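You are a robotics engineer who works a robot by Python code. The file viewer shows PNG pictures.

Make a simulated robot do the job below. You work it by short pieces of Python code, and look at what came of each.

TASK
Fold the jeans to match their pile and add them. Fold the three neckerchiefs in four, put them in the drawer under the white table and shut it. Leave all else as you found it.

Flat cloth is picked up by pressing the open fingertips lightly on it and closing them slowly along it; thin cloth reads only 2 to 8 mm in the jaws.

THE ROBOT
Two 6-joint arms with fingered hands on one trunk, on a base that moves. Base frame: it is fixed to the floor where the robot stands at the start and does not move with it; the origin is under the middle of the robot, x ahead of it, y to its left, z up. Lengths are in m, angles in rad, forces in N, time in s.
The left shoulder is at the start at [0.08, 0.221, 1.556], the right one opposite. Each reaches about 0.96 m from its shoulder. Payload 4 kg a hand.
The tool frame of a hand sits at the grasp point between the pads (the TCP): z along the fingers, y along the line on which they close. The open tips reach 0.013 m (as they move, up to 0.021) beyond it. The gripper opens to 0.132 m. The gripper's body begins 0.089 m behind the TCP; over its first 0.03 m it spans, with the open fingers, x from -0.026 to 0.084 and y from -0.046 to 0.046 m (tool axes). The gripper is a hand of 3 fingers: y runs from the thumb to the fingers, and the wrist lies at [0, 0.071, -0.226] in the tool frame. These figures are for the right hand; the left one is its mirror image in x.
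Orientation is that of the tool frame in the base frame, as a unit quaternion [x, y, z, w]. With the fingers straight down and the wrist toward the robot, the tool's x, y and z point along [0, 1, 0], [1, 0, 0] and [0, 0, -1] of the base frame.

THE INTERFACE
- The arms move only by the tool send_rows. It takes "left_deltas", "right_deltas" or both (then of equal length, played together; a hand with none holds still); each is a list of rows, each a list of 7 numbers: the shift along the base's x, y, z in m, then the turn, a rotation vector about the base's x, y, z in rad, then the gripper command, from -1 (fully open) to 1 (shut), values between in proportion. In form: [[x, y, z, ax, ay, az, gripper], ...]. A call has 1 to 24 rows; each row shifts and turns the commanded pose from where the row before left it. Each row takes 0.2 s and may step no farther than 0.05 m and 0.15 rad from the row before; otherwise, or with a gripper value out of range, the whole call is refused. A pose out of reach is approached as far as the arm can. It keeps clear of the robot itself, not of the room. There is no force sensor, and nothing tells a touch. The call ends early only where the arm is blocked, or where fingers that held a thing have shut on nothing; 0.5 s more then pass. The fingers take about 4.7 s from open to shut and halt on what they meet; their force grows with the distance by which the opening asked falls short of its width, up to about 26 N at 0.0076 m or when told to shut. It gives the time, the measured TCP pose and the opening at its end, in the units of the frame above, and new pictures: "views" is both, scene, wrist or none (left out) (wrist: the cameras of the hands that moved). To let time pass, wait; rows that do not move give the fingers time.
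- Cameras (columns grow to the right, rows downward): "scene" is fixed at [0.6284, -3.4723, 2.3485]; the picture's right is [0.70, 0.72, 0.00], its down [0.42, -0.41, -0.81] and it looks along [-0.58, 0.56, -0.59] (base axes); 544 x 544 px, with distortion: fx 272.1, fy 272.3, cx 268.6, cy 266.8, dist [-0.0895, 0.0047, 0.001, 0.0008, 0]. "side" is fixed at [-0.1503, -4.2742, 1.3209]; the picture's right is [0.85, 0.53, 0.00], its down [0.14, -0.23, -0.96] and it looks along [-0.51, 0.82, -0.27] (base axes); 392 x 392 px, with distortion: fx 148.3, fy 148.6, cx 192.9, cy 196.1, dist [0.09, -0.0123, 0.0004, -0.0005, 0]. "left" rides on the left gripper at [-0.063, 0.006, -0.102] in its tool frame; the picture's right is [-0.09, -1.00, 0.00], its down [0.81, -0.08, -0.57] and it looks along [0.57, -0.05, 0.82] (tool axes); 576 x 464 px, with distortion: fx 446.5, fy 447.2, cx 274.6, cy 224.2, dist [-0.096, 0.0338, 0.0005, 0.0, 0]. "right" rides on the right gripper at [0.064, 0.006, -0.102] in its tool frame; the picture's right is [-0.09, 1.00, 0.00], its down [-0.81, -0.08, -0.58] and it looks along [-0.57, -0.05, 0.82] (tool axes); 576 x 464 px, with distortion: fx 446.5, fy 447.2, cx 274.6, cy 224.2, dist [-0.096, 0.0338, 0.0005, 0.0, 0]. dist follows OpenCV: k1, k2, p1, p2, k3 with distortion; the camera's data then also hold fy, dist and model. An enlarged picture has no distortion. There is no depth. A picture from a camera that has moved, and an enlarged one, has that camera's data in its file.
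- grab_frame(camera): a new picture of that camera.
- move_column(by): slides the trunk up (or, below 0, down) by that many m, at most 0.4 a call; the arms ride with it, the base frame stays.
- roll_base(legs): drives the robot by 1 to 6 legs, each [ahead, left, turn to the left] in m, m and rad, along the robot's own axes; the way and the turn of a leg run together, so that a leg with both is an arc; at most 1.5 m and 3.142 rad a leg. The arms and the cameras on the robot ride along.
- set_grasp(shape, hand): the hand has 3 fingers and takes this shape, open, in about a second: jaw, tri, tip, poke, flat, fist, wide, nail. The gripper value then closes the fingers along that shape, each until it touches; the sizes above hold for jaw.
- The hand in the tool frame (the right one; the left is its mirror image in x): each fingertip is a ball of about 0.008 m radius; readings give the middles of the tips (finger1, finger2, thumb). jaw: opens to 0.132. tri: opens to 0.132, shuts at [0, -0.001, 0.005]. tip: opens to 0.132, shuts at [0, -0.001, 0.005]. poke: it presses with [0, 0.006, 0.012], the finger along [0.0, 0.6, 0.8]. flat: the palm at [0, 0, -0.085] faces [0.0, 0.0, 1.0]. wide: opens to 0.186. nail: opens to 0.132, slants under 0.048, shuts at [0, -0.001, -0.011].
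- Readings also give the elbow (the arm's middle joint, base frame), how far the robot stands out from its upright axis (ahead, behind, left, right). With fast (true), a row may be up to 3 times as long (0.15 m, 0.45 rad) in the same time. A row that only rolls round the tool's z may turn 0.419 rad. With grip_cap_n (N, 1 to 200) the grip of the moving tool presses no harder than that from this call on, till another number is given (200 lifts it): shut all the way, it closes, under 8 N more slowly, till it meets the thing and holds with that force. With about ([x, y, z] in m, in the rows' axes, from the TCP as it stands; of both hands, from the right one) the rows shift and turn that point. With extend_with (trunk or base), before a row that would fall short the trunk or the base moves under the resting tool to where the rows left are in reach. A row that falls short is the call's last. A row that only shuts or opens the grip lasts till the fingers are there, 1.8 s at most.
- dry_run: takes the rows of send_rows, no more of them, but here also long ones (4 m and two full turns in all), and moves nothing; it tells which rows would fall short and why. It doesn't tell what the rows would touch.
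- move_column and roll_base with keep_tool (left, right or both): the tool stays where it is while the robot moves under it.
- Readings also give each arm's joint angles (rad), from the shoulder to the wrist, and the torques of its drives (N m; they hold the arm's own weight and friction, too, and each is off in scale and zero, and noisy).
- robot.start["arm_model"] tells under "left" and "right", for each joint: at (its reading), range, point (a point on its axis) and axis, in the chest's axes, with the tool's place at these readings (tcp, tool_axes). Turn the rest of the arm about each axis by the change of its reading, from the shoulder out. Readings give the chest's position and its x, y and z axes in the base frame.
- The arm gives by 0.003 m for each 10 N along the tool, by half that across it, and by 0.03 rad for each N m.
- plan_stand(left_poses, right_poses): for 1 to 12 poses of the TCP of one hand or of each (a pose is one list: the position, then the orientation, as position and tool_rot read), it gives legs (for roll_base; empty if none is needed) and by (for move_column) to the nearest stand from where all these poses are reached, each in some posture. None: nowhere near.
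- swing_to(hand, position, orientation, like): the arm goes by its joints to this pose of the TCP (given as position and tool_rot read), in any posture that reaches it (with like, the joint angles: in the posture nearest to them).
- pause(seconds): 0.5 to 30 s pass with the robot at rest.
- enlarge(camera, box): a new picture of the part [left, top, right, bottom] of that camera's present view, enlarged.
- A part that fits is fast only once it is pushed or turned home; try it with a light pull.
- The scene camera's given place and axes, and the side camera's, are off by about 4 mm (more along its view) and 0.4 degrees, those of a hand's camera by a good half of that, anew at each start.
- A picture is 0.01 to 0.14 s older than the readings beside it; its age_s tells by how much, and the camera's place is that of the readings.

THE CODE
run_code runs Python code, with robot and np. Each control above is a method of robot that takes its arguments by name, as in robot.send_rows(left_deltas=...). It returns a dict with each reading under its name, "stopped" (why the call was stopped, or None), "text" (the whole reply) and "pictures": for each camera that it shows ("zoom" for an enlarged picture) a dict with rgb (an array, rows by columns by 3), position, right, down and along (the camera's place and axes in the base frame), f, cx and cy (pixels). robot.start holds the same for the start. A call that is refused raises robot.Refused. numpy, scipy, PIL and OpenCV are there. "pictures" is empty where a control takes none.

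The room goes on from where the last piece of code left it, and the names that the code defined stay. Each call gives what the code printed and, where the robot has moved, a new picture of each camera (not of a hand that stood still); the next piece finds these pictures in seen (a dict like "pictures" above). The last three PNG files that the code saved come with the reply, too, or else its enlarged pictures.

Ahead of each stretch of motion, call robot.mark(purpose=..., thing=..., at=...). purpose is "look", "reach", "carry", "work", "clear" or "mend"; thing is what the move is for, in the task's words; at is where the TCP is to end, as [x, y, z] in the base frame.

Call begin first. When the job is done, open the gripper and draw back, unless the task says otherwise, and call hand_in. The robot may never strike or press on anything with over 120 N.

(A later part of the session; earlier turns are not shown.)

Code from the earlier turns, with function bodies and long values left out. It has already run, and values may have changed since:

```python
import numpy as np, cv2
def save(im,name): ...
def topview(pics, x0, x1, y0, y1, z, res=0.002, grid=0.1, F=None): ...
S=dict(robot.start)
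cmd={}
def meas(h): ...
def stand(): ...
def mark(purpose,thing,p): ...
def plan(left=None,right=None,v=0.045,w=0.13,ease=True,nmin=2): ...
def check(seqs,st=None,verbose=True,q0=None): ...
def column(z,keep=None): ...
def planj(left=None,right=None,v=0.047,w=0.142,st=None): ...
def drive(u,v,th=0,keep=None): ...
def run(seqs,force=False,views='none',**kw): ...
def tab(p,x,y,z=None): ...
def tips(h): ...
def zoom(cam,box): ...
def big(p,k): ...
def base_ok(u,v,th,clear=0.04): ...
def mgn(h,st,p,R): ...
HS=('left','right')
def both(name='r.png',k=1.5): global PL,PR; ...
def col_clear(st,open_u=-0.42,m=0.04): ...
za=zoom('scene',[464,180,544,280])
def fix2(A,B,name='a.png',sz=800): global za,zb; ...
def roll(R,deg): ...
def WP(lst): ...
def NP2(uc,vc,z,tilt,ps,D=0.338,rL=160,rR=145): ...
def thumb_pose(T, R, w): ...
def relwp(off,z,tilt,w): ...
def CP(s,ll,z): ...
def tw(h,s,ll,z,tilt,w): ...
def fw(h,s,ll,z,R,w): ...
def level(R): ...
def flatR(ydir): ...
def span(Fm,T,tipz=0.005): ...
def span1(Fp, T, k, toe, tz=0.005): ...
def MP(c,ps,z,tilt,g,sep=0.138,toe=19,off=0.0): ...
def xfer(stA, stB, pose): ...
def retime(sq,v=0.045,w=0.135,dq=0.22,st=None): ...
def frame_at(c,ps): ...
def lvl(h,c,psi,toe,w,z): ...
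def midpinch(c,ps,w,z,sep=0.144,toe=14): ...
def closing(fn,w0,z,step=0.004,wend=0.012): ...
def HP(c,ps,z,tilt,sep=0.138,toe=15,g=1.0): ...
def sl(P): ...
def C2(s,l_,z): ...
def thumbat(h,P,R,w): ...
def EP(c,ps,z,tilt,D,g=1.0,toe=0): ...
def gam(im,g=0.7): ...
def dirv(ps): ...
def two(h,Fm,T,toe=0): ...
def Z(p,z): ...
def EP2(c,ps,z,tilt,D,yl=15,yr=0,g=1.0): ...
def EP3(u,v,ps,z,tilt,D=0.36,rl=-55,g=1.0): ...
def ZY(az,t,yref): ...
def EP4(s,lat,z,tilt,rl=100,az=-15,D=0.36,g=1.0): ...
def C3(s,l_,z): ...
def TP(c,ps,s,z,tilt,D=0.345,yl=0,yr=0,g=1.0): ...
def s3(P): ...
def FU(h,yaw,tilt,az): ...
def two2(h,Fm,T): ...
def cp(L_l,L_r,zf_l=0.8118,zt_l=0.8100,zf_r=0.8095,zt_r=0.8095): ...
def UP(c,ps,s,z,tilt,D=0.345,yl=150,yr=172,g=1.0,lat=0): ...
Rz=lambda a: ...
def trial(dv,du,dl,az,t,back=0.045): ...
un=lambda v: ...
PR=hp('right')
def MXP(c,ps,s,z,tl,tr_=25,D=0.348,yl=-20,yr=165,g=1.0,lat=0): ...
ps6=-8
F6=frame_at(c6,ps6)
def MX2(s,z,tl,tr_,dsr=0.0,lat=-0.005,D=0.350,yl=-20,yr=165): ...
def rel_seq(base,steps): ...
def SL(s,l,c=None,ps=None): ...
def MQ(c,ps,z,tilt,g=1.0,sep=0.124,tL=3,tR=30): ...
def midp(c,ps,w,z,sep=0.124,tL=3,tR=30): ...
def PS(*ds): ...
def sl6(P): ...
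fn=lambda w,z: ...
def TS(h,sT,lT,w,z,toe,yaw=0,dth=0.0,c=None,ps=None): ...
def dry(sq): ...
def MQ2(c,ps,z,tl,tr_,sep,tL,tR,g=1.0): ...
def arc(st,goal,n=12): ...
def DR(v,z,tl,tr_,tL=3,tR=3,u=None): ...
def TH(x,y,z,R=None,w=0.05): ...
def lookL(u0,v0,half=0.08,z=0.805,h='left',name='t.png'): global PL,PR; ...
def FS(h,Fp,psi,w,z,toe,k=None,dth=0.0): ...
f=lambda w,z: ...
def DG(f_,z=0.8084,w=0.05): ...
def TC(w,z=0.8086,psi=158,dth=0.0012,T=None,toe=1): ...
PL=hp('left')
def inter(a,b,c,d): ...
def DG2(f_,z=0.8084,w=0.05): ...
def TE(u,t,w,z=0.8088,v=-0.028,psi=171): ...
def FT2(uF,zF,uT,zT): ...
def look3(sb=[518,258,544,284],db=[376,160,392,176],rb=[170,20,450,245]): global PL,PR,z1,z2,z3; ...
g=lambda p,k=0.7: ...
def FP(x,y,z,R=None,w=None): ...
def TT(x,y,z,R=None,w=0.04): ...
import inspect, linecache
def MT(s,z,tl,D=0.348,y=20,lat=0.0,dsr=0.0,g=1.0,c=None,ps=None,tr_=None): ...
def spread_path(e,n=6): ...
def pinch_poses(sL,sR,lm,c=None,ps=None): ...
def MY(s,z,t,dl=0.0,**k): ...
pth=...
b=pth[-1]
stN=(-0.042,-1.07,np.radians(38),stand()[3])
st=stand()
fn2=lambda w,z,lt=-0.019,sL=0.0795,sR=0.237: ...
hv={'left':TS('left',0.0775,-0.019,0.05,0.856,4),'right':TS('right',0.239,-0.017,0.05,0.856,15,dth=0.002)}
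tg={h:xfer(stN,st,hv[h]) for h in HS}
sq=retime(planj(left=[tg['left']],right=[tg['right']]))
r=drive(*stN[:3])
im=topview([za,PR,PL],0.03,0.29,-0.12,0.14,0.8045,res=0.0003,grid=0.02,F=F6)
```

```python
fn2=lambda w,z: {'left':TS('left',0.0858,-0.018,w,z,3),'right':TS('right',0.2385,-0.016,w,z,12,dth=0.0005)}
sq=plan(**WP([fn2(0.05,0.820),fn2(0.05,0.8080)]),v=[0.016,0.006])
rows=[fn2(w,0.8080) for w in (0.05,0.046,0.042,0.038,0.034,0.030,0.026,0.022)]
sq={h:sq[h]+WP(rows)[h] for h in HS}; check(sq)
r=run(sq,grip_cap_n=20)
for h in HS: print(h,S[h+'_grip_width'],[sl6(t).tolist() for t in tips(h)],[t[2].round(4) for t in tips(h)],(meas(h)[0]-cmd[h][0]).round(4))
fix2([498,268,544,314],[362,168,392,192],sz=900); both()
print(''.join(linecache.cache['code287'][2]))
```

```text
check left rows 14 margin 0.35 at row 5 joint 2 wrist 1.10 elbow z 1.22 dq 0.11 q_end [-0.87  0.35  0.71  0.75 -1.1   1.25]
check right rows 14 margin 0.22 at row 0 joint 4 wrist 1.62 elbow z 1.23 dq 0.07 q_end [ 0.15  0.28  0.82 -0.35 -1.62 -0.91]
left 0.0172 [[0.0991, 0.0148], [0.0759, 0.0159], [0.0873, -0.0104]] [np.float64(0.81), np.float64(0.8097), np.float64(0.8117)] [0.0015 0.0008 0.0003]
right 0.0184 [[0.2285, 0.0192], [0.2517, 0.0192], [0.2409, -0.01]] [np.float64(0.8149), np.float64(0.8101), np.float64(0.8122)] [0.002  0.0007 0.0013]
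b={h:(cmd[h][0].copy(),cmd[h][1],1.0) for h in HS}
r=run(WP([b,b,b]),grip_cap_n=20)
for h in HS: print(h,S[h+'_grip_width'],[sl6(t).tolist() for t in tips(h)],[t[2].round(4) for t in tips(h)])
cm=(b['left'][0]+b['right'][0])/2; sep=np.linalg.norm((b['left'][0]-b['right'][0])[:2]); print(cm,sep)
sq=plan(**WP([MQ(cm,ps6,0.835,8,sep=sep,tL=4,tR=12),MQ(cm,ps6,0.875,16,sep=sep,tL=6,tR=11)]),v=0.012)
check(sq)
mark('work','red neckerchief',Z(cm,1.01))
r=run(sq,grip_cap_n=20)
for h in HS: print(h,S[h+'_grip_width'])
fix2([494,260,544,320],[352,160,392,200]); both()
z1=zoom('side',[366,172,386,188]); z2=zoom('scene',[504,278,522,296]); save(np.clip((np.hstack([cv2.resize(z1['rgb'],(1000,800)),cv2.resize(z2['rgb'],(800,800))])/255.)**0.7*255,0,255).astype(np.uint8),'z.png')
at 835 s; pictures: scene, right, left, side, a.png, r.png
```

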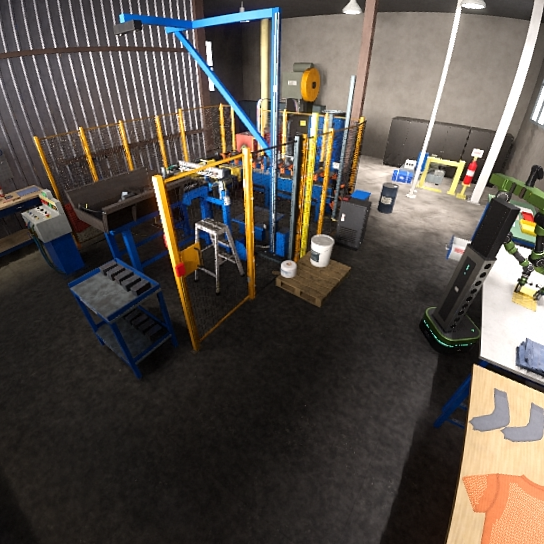

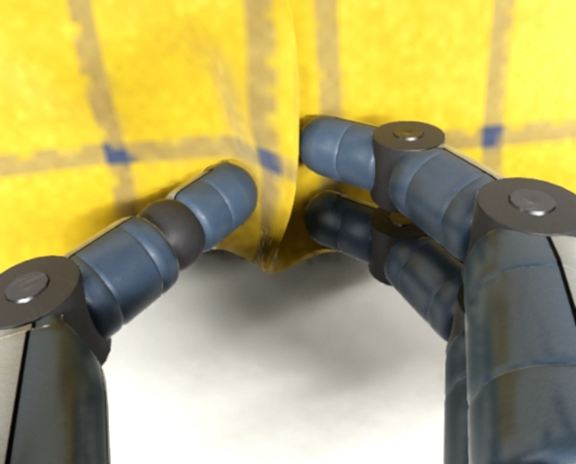

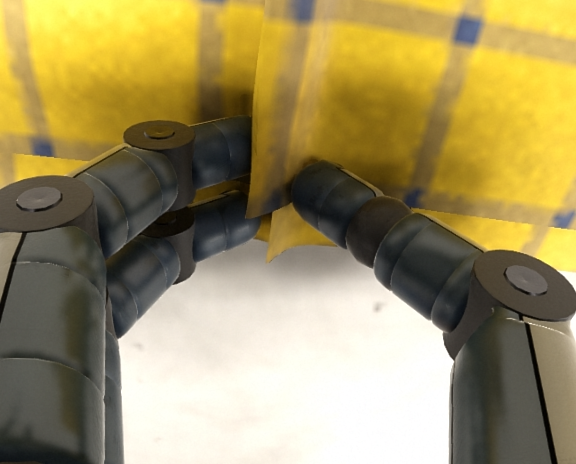

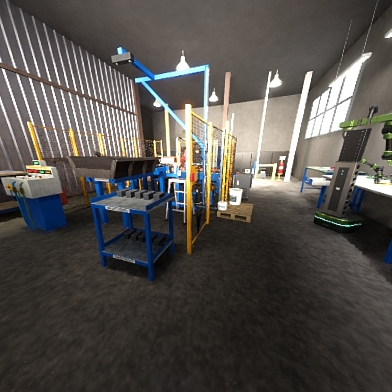

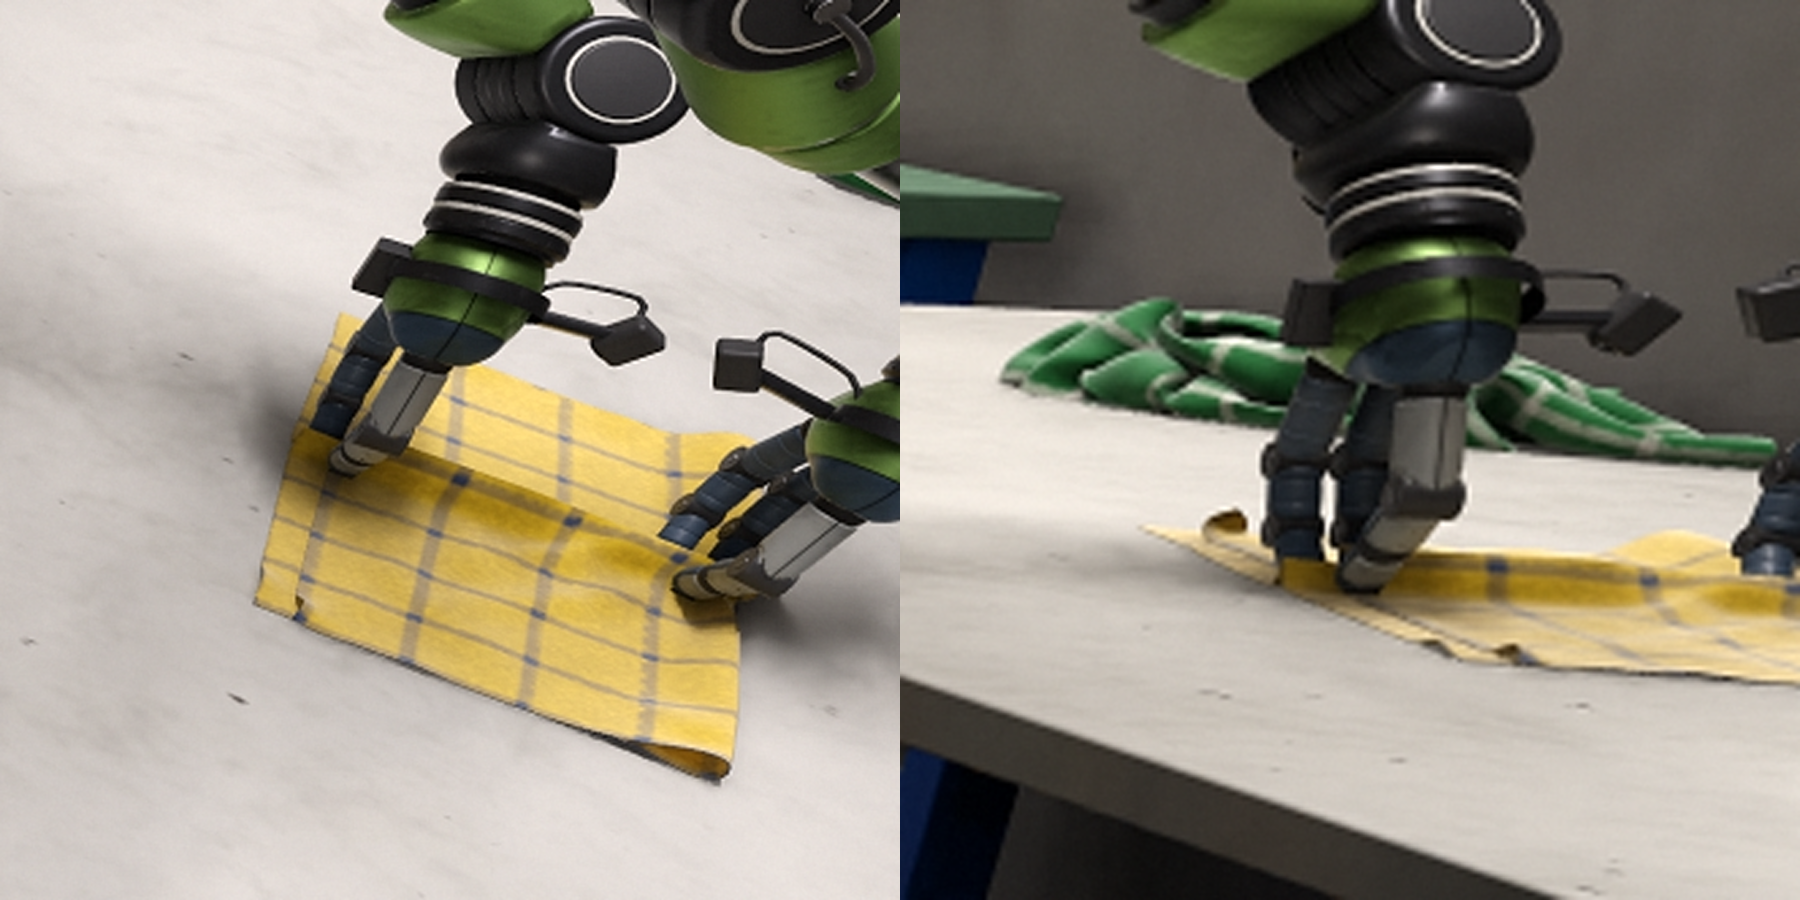

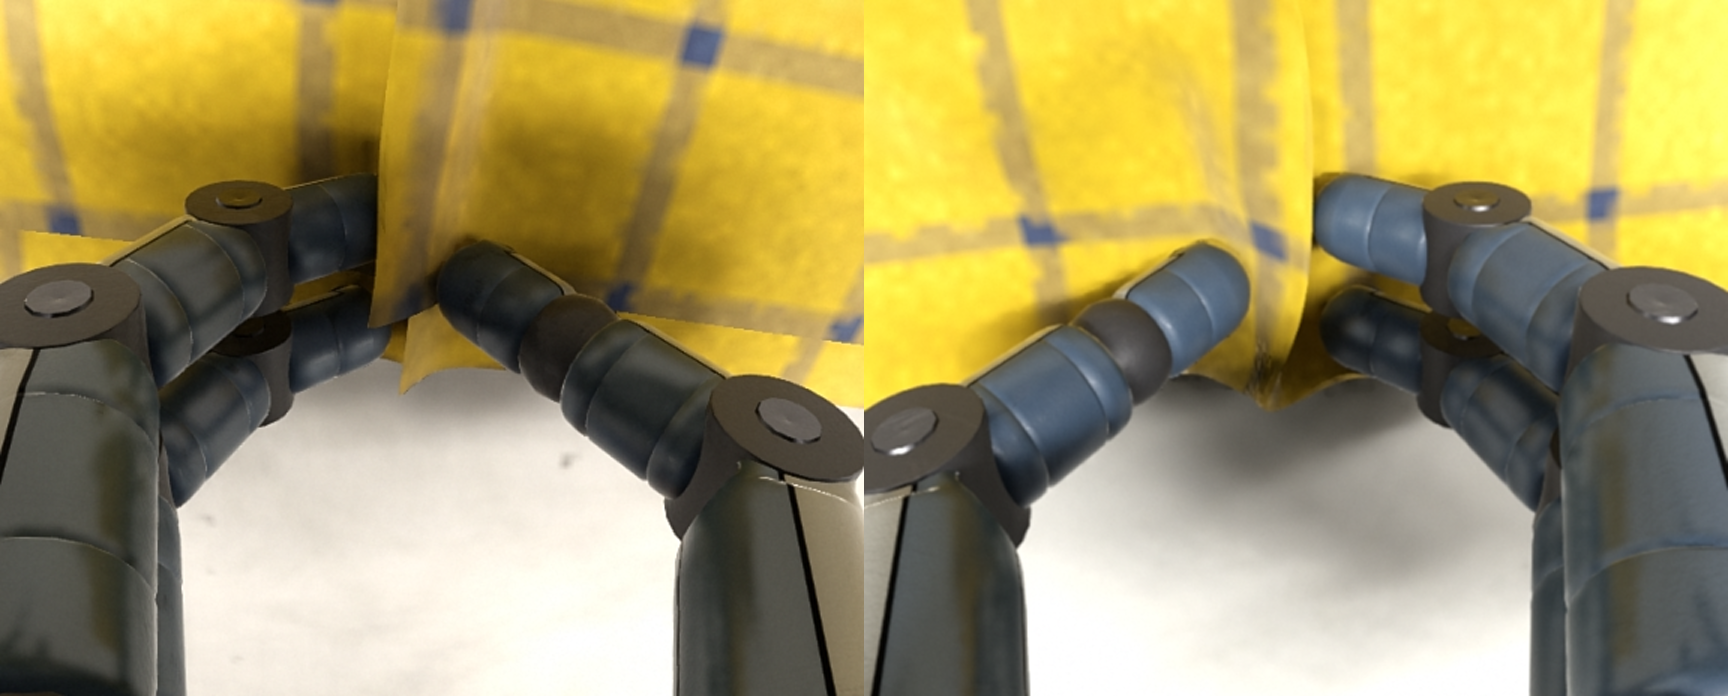

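```python
b={h:(cmd[h][0].copy(),cmd[h][1],1.0) for h in HS}
r=run(WP([b,b]),grip_cap_n=20)
for h in HS: print(h,S[h+'_grip_width'])
cm=(b['left'][0]+b['right'][0])/2; sep=np.linalg.norm((b['left'][0]-b['right'][0])[:2]); print(cm,sep)
sq=plan(**WP([MQ(cm,ps6,0.835,8,sep=sep,tL=4,tR=12),MQ2(cm,ps6,0.875,13,20,sep,6,11)]),v=0.012)
check(sq)
mark('work','yellow neckerchief: lift it by its midline for the second fold',Z(cm,1.018))
r=run(sq,grip_cap_n=20)
for h in HS: print(h,S[h+'_grip_width'])
fix2([498,268,544,314],[362,168,392,192],sz=900); both()
```

```text
left 0.0118
right 0.0114
[ 0.40118021 -1.01147476  0.81334727] 0.1537501736305435
check left rows 7 margin 0.42 at row 0 joint 2 wrist 1.11 elbow z 1.22 dq 0.10 q_end [-0.97  0.2   1.15  0.48 -1.23  1.54]
check right rows 7 margin 0.30 at row 4 joint 4 wrist 1.64 elbow z 1.21 dq 0.10 q_end [ 0.26  0.07  1.32 -0.22 -1.7  -1.11]
left 0.0116
right 0.0062
at 838 s; pictures: scene, right, left, side, a.png, r.png
```

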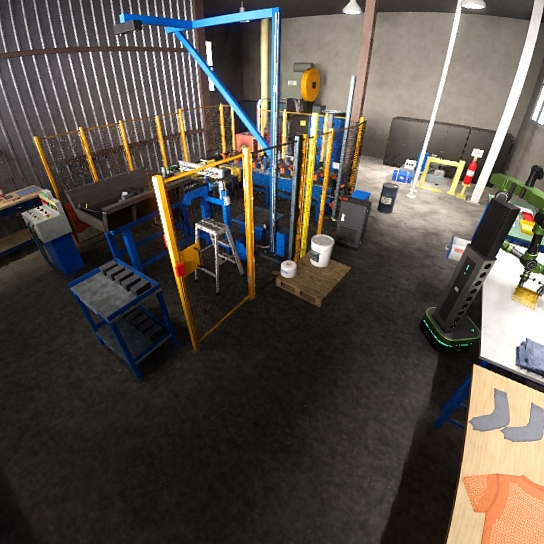

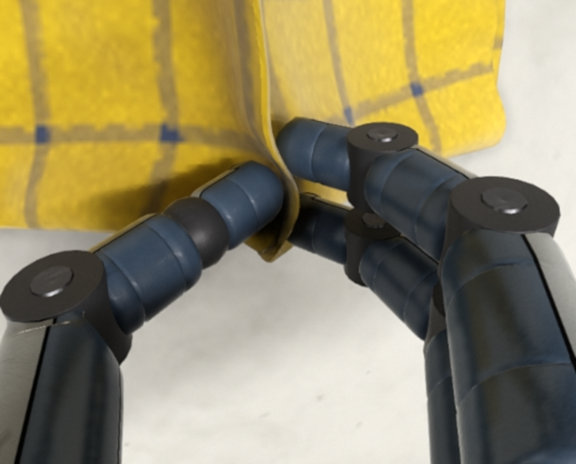

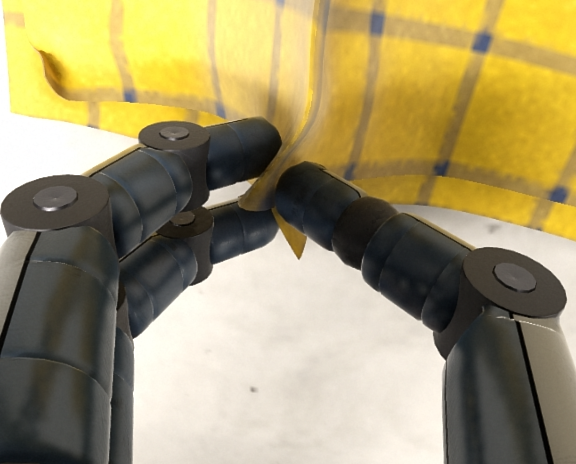

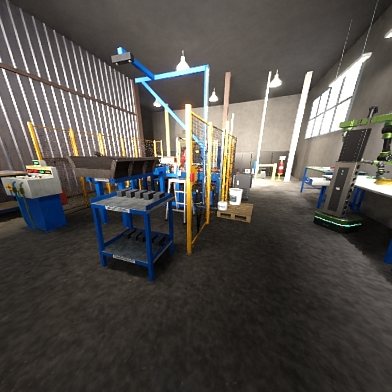

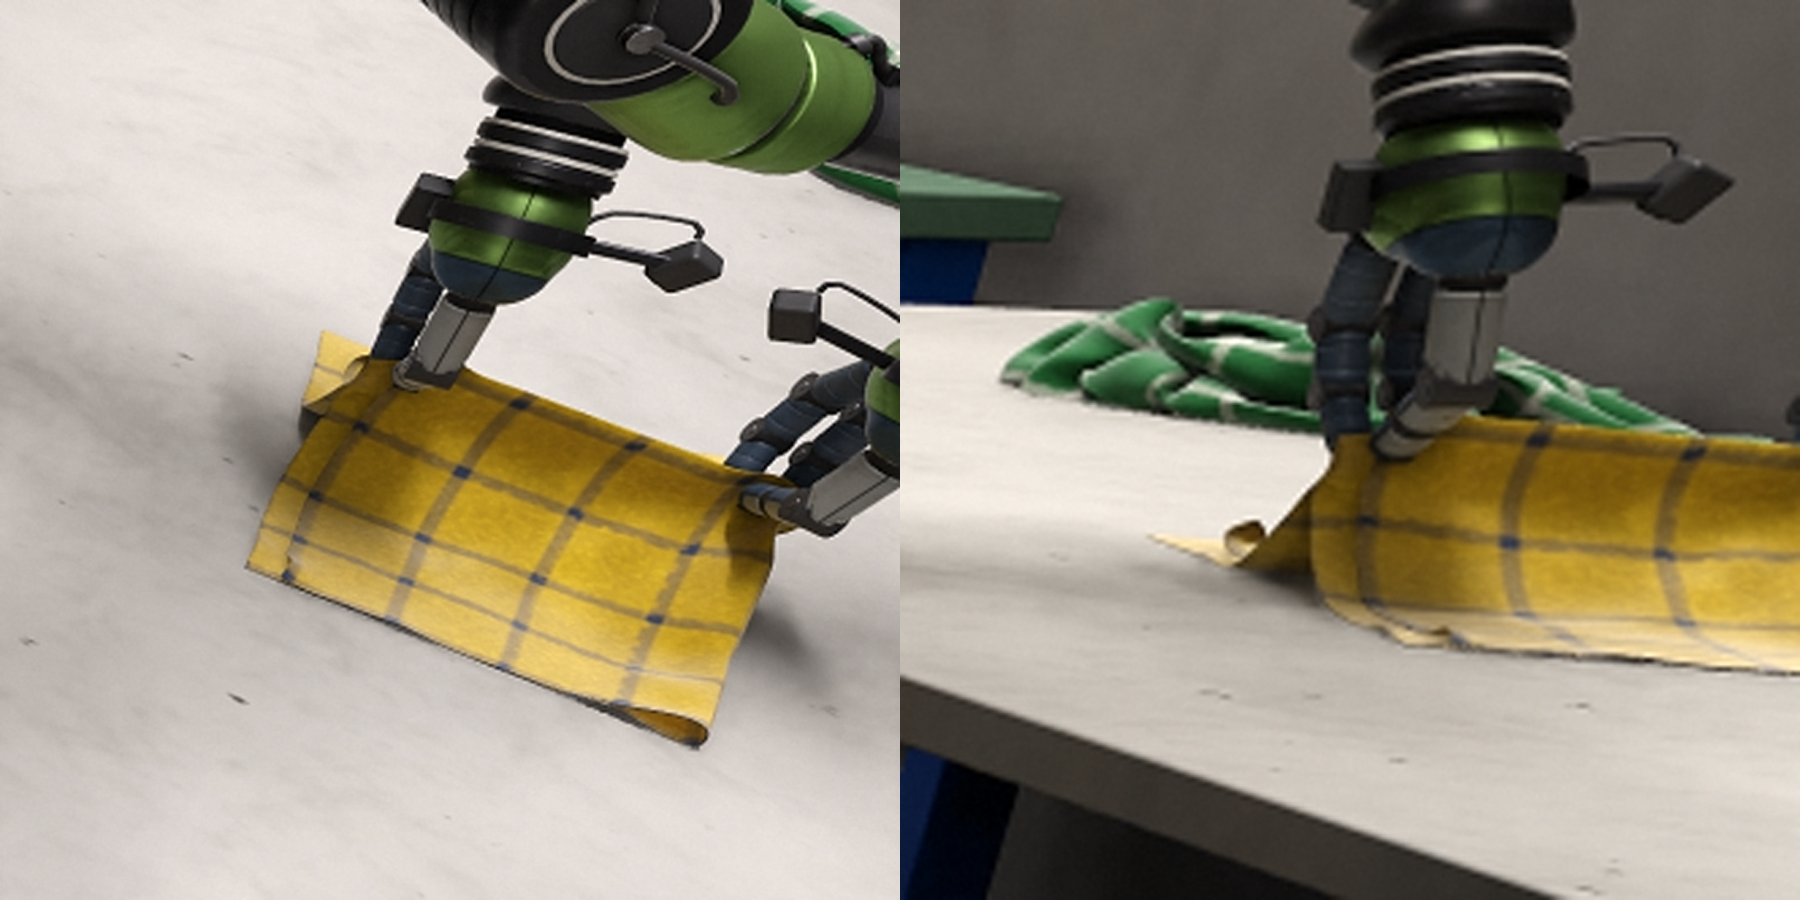

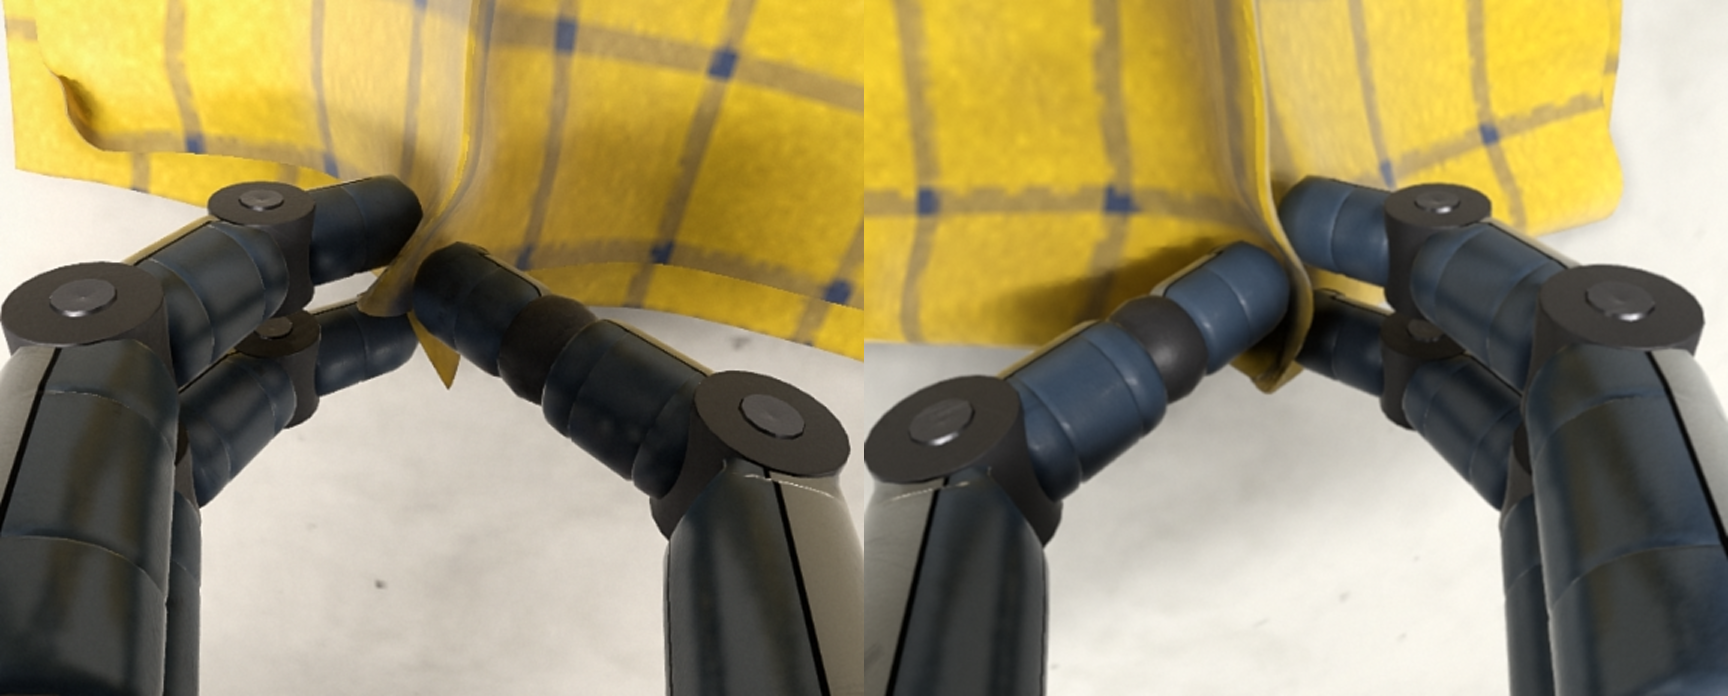

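```python
sq=plan(**WP([MQ2(cm,ps6,0.94,20,38,sep,7,10),MQ2(cm,ps6,1.018,32,52,sep,6,8)]),v=0.02,w=0.1)
check(sq)
r=run(sq,grip_cap_n=20)
for h in HS: print(h,S[h+'_grip_width'])
fix2([500,262,544,306],[364,164,392,190],sz=900); both()
```

```text
check left rows 9 margin 0.37 at row 8 joint 4 wrist 1.25 elbow z 1.21 dq 0.07 q_end [-1.14  0.21  1.55  0.11 -1.64  1.85]
check right rows 9 margin 0.25 at row 8 joint 4 wrist 1.69 elbow z 1.20 dq 0.09 q_end [ 0.56 -0.13  1.84  0.23 -1.76 -1.38]
left 0.0097
right 0.0062
at 842 s; pictures: scene, right, left, side, a.png, r.png
```

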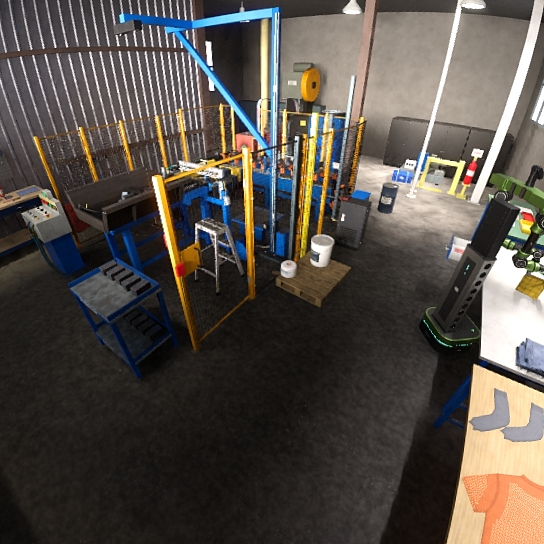

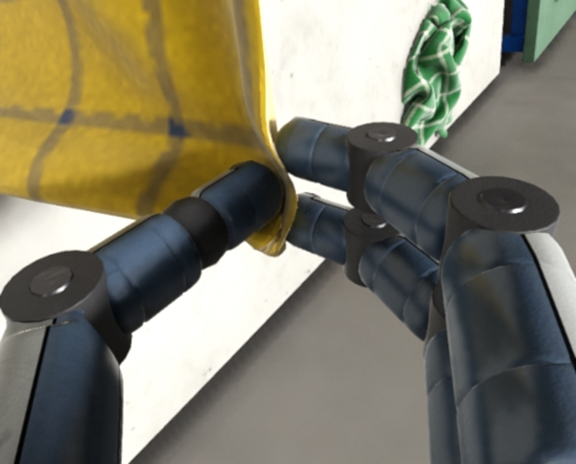

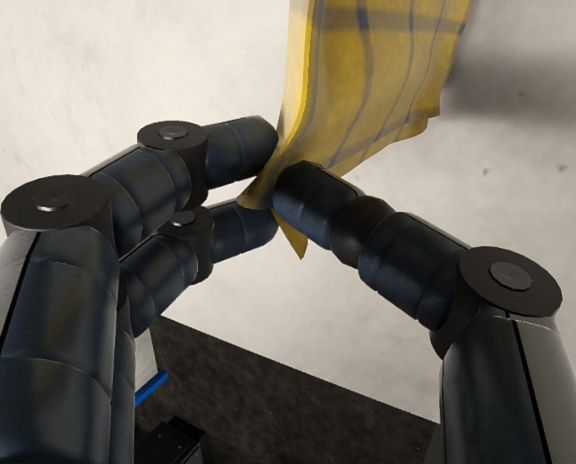

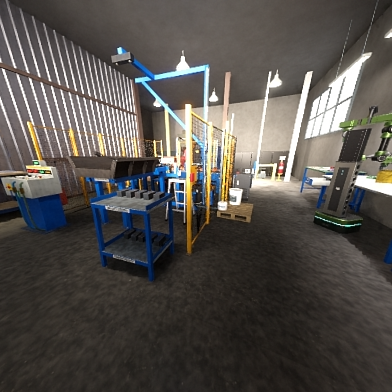

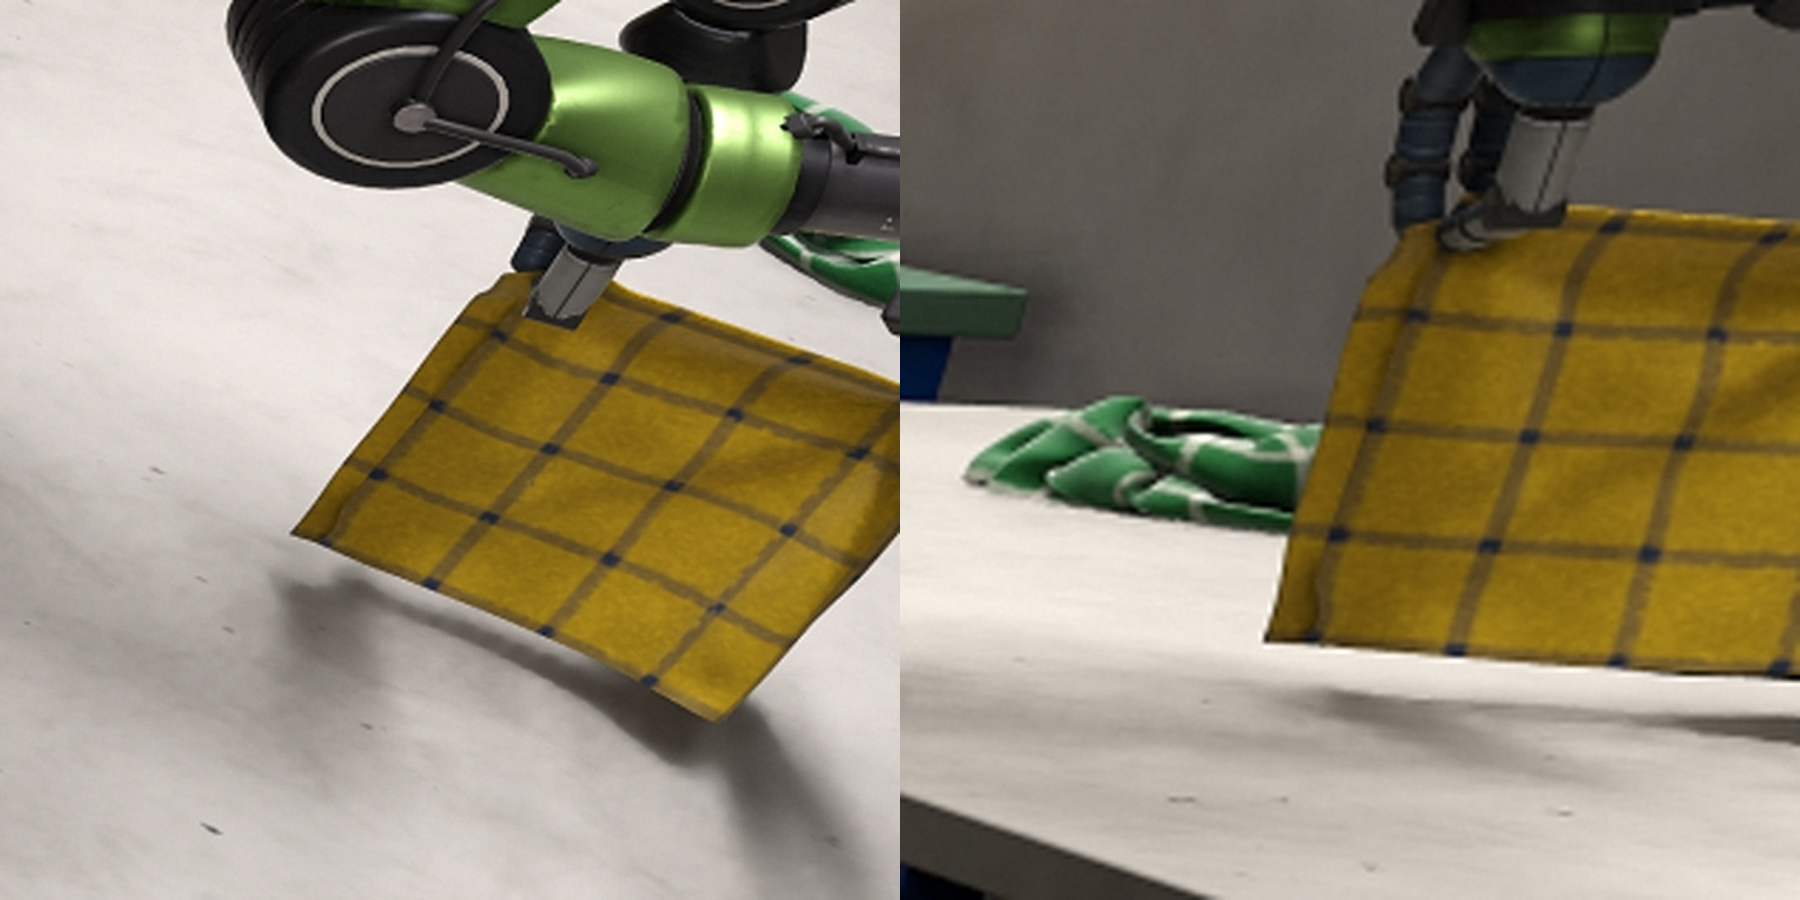

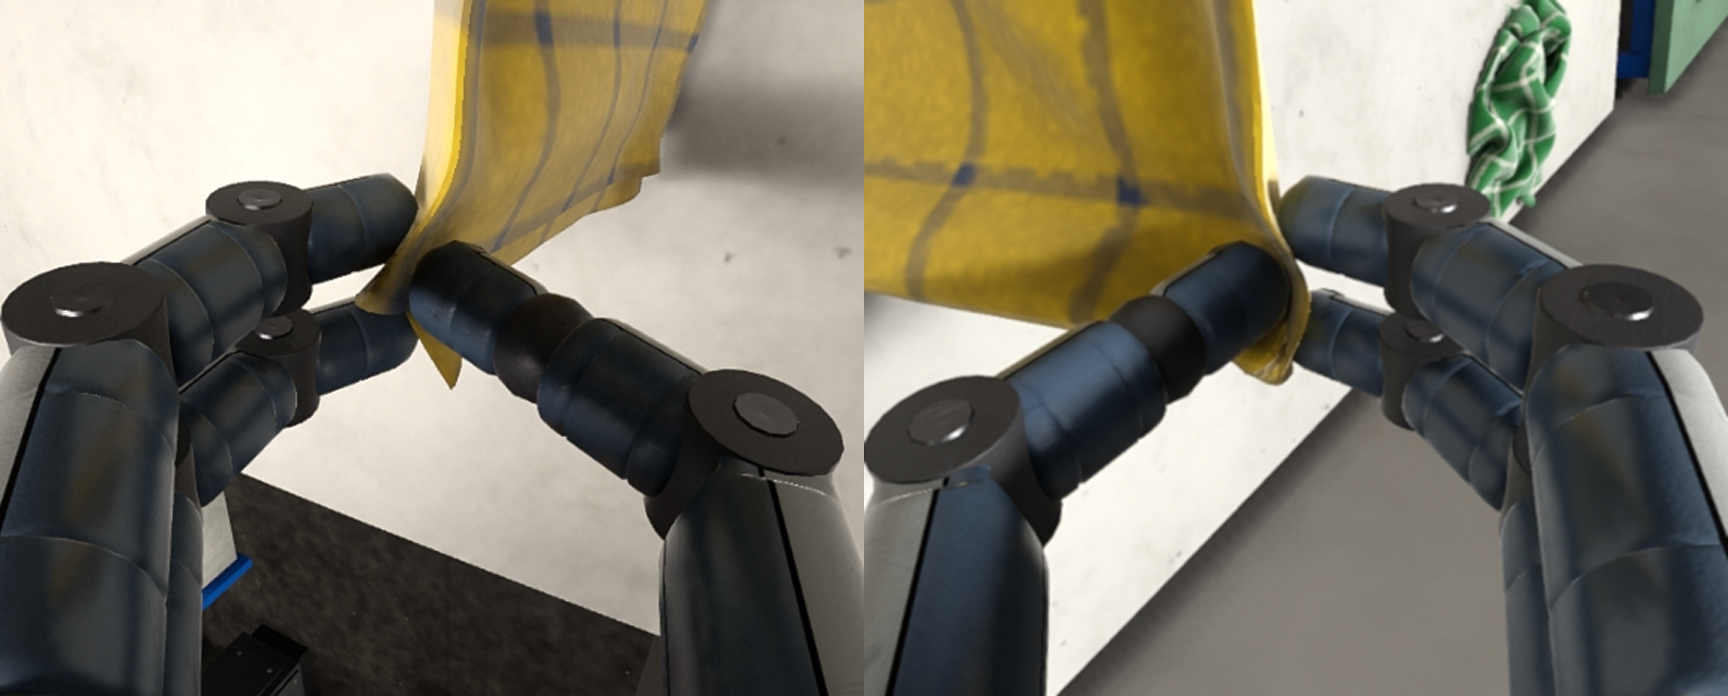

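```python
stD=(-0.22,-0.79,np.radians(80)); st=stand()
ok=[(base_ok(*s,clear=0.03),col_clear(s,-0.36)) for s in arc(st,stD)]; print(ok)
assert all(a and b_ for a,b_ in ok)
mark('carry','yellow neckerchief',[-0.208,-0.338,0.692])
r=drive(*stD); print(stand(),r.get('stopped'))
c0=(cmd['left'][0]+cmd['right'][0])/2; d0=cmd['right'][0]-cmd['left'][0]; a0=np.degrees(np.arctan2(d0[1],d0[0])); print(c0,a0)
cD=np.array([-0.133,-0.14,0])
path=[MQ2(c0*(1-f)+cD*f,a0*(1-f),1.018,32+2*f,52-1*f,sep,6,8-2*f) for f in (0.25,0.5,0.75,1.0)]
sq=plan(**WP(path),v=0.035,w=0.1); check(sq); print(dry(sq))
r=run(sq,grip_cap_n=20)
for h in HS: print(h,S[h+'_grip_width'])
both()
z1=zoom('scene',[440,205,510,275]); z2=zoom('side',[320,155,365,200]); z1=big(z1,800/z1['rgb'].shape[0]); z2=big(z2,800/z2['rgb'].shape[0])
save(np.hstack([z1['rgb'][:800],z2['rgb'][:800]]),'z.png')
```

```text
[(True, True), (True, True), (True, True), (True, True), (True, True), (True, True), (True, True), (True, True), (True, True), (True, True), (True, True), (True, True)]
(np.float64(-0.21366789157432403), np.float64(-0.7857481034722151), np.float64(1.3877635372450539), 1.5783) None
[ 0.07651515 -0.45191346  1.01735   ] 33.049488067871636
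check left rows 13 margin 0.21 at row 9 joint 4 wrist 1.65 elbow z 1.21 dq 0.13 q_end [-0.2   0.31  1.4   0.12 -1.78  0.34]
check right rows 13 margin 0.27 at row 0 joint 4 wrist 1.45 elbow z 1.20 dq 0.13 q_end [-0.29  0.26  1.38  0.06 -1.45  0.03]
[]
left 0.0094
right 0.0016
at 852 s; pictures: scene, right, left, side, r.png, z.png
```

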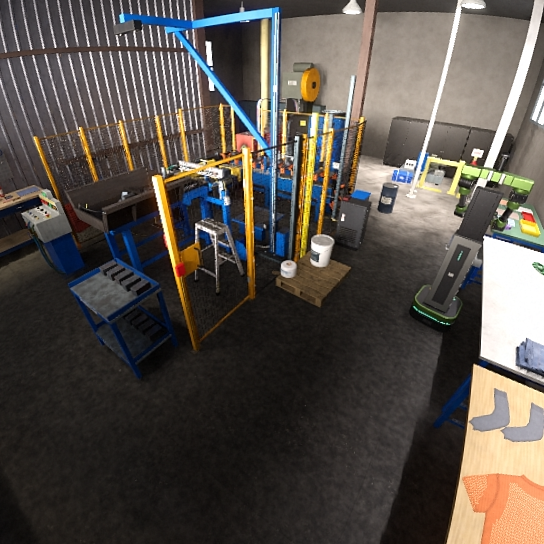

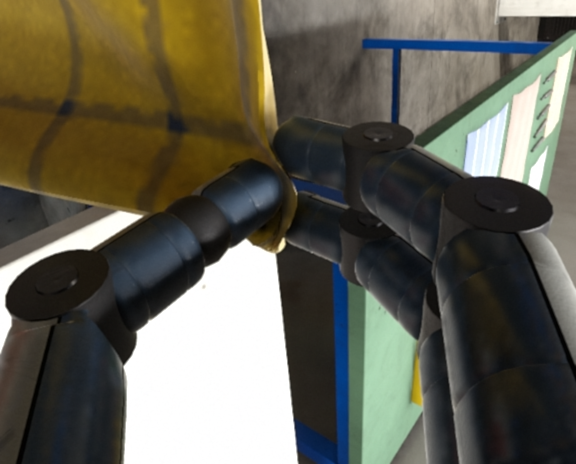

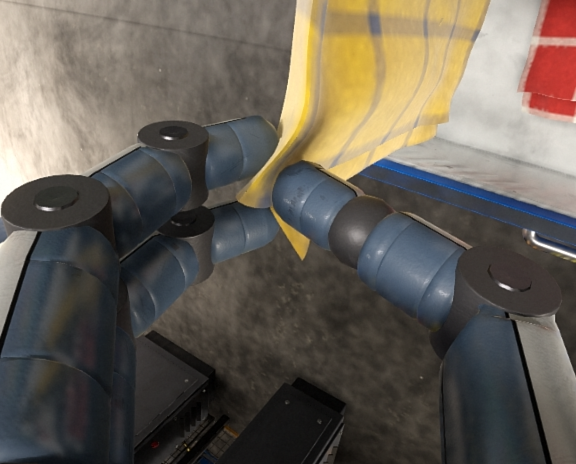

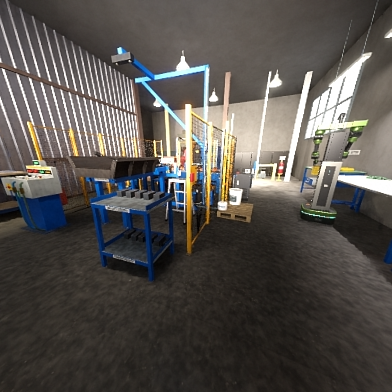

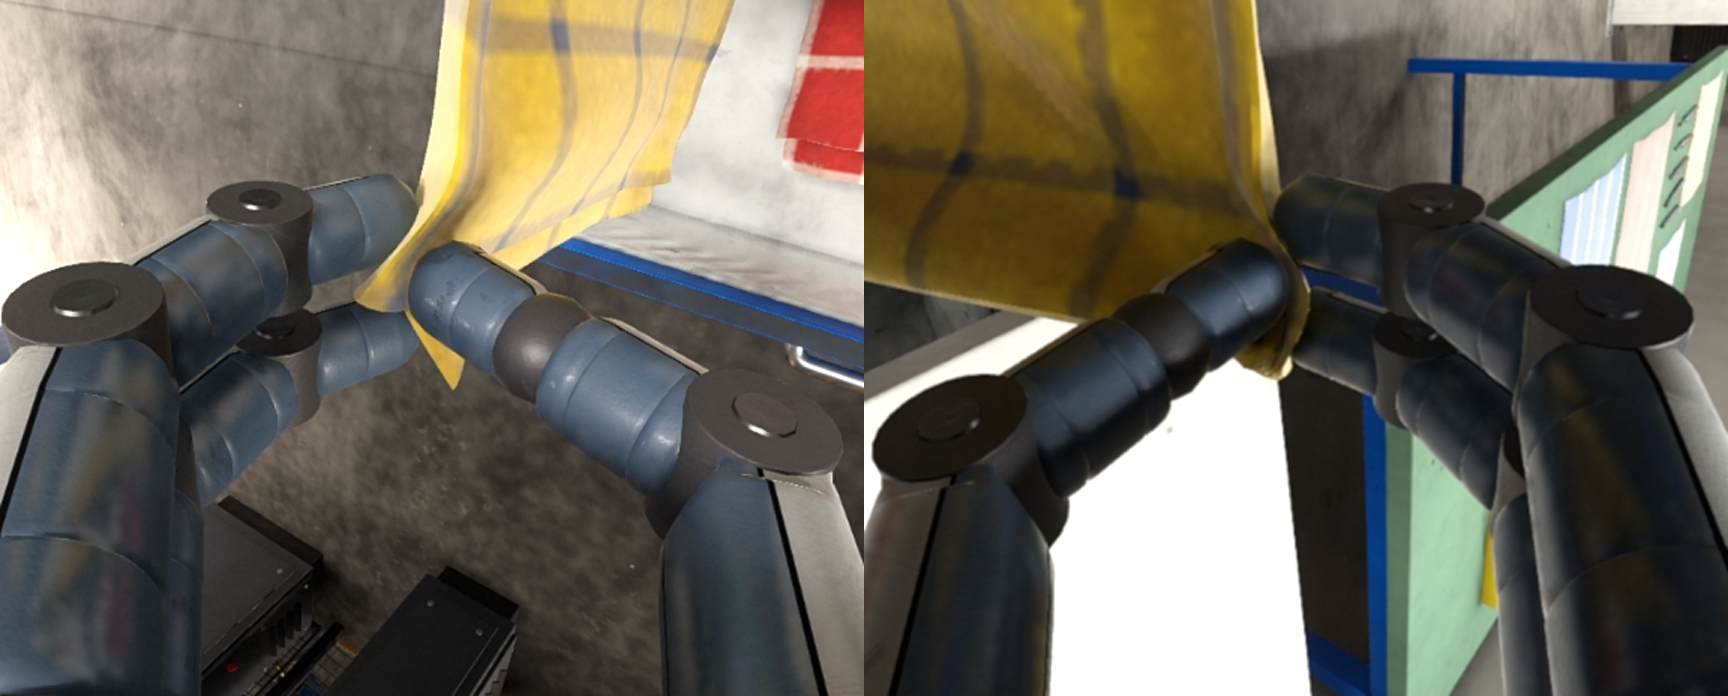

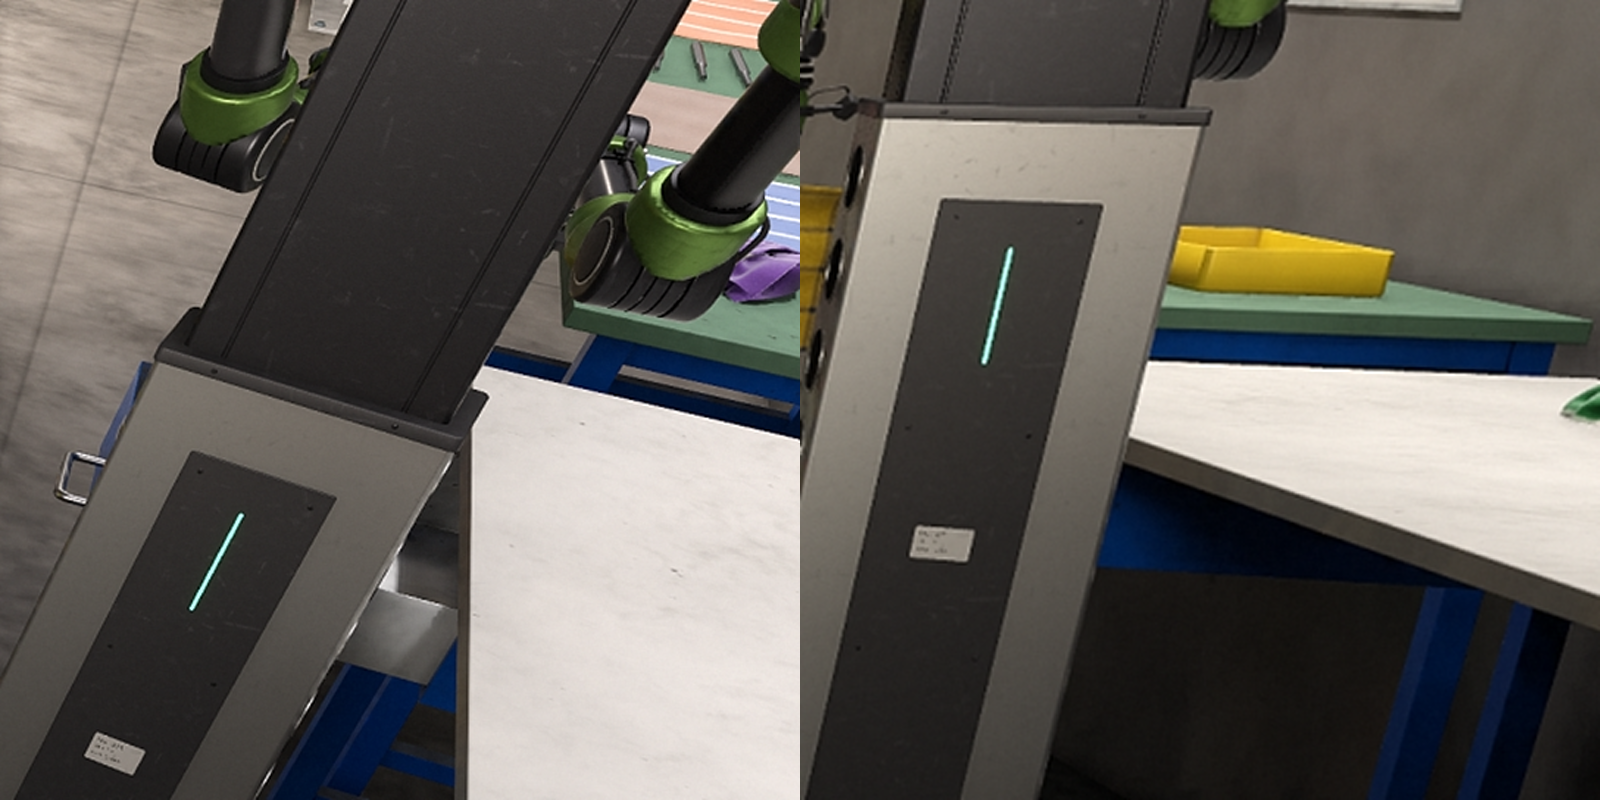

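```python
PLb=big(PL,1.5)
for z in (0.822,0.83,0.84): print(z,'near flap',tab(PLb,670,182,z).round(3),'top',tab(PLb,703,85,z).round(3),'far flap',tab(PLb,650,203,z).round(3))
print('red',tab(PLb,783,165,0.66).round(3),tab(PLb,778,135,0.664).round(3),tab(PLb,815,3,0.664).round(3))
print([cmd[h][0].round(3) for h in HS])
```

```text
0.822 near flap [-0.223 -0.141  0.822] top [-0.183 -0.143  0.822] far flap [-0.234 -0.135  0.822]
0.83 near flap [-0.221 -0.142  0.83 ] top [-0.182 -0.145  0.83 ] far flap [-0.231 -0.136  0.83 ]
0.84 near flap [-0.219 -0.144  0.84 ] top [-0.181 -0.146  0.84 ] far flap [-0.229 -0.139  0.84 ]
red [-0.234 -0.172  0.66 ] [-0.217 -0.164  0.664] [-0.145 -0.161  0.664]
[array([-0.21 , -0.14 ,  1.018]), array([-0.056, -0.14 ,  1.018])]
at 852 s; pictures: none, as the robot has not moved
```

```python
r=column(1.45); print(stand(),[meas(h)[0].round(3) for h in HS])
cu=-0.132
path=[DR(-0.150,0.872,28,48,5,5),DR(-0.162,0.853,25,46),DR(-0.198,0.834,22,43),DR(-0.245,0.792,17,38)]
sq=plan(**WP(path),v=[0.016,0.016,0.022,0.026],w=0.1); check(sq); print(dry(sq))
r=run(sq,grip_cap_n=20)
both()
for h in HS: print(h,(meas(h)[0]-cmd[h][0]).round(4),S[h+'_grip_width'])
```

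```text
(np.float64(-0.21366789157432403), np.float64(-0.7857481034722151), np.float64(1.3877635372450539), 1.4499) [array([-0.208, -0.14 ,  0.89 ]), array([-0.055, -0.141,  0.889])]
check left rows 8 margin 0.15 at row 5 joint 4 wrist 1.80 elbow z 1.10 dq 0.07 q_end [-0.25  0.24  1.24  0.21 -1.83  0.43]
check right rows 8 margin 0.50 at row 5 joint 4 wrist 1.45 elbow z 1.08 dq 0.04 q_end [-0.33  0.13  1.35  0.05 -1.5   0.11]
[]
left [-0.0004  0.0002 -0.0005] 0.0094
right [-0.0003  0.0002  0.0002] 0.0016
at 857 s; pictures: scene, right, left, side, r.png
```

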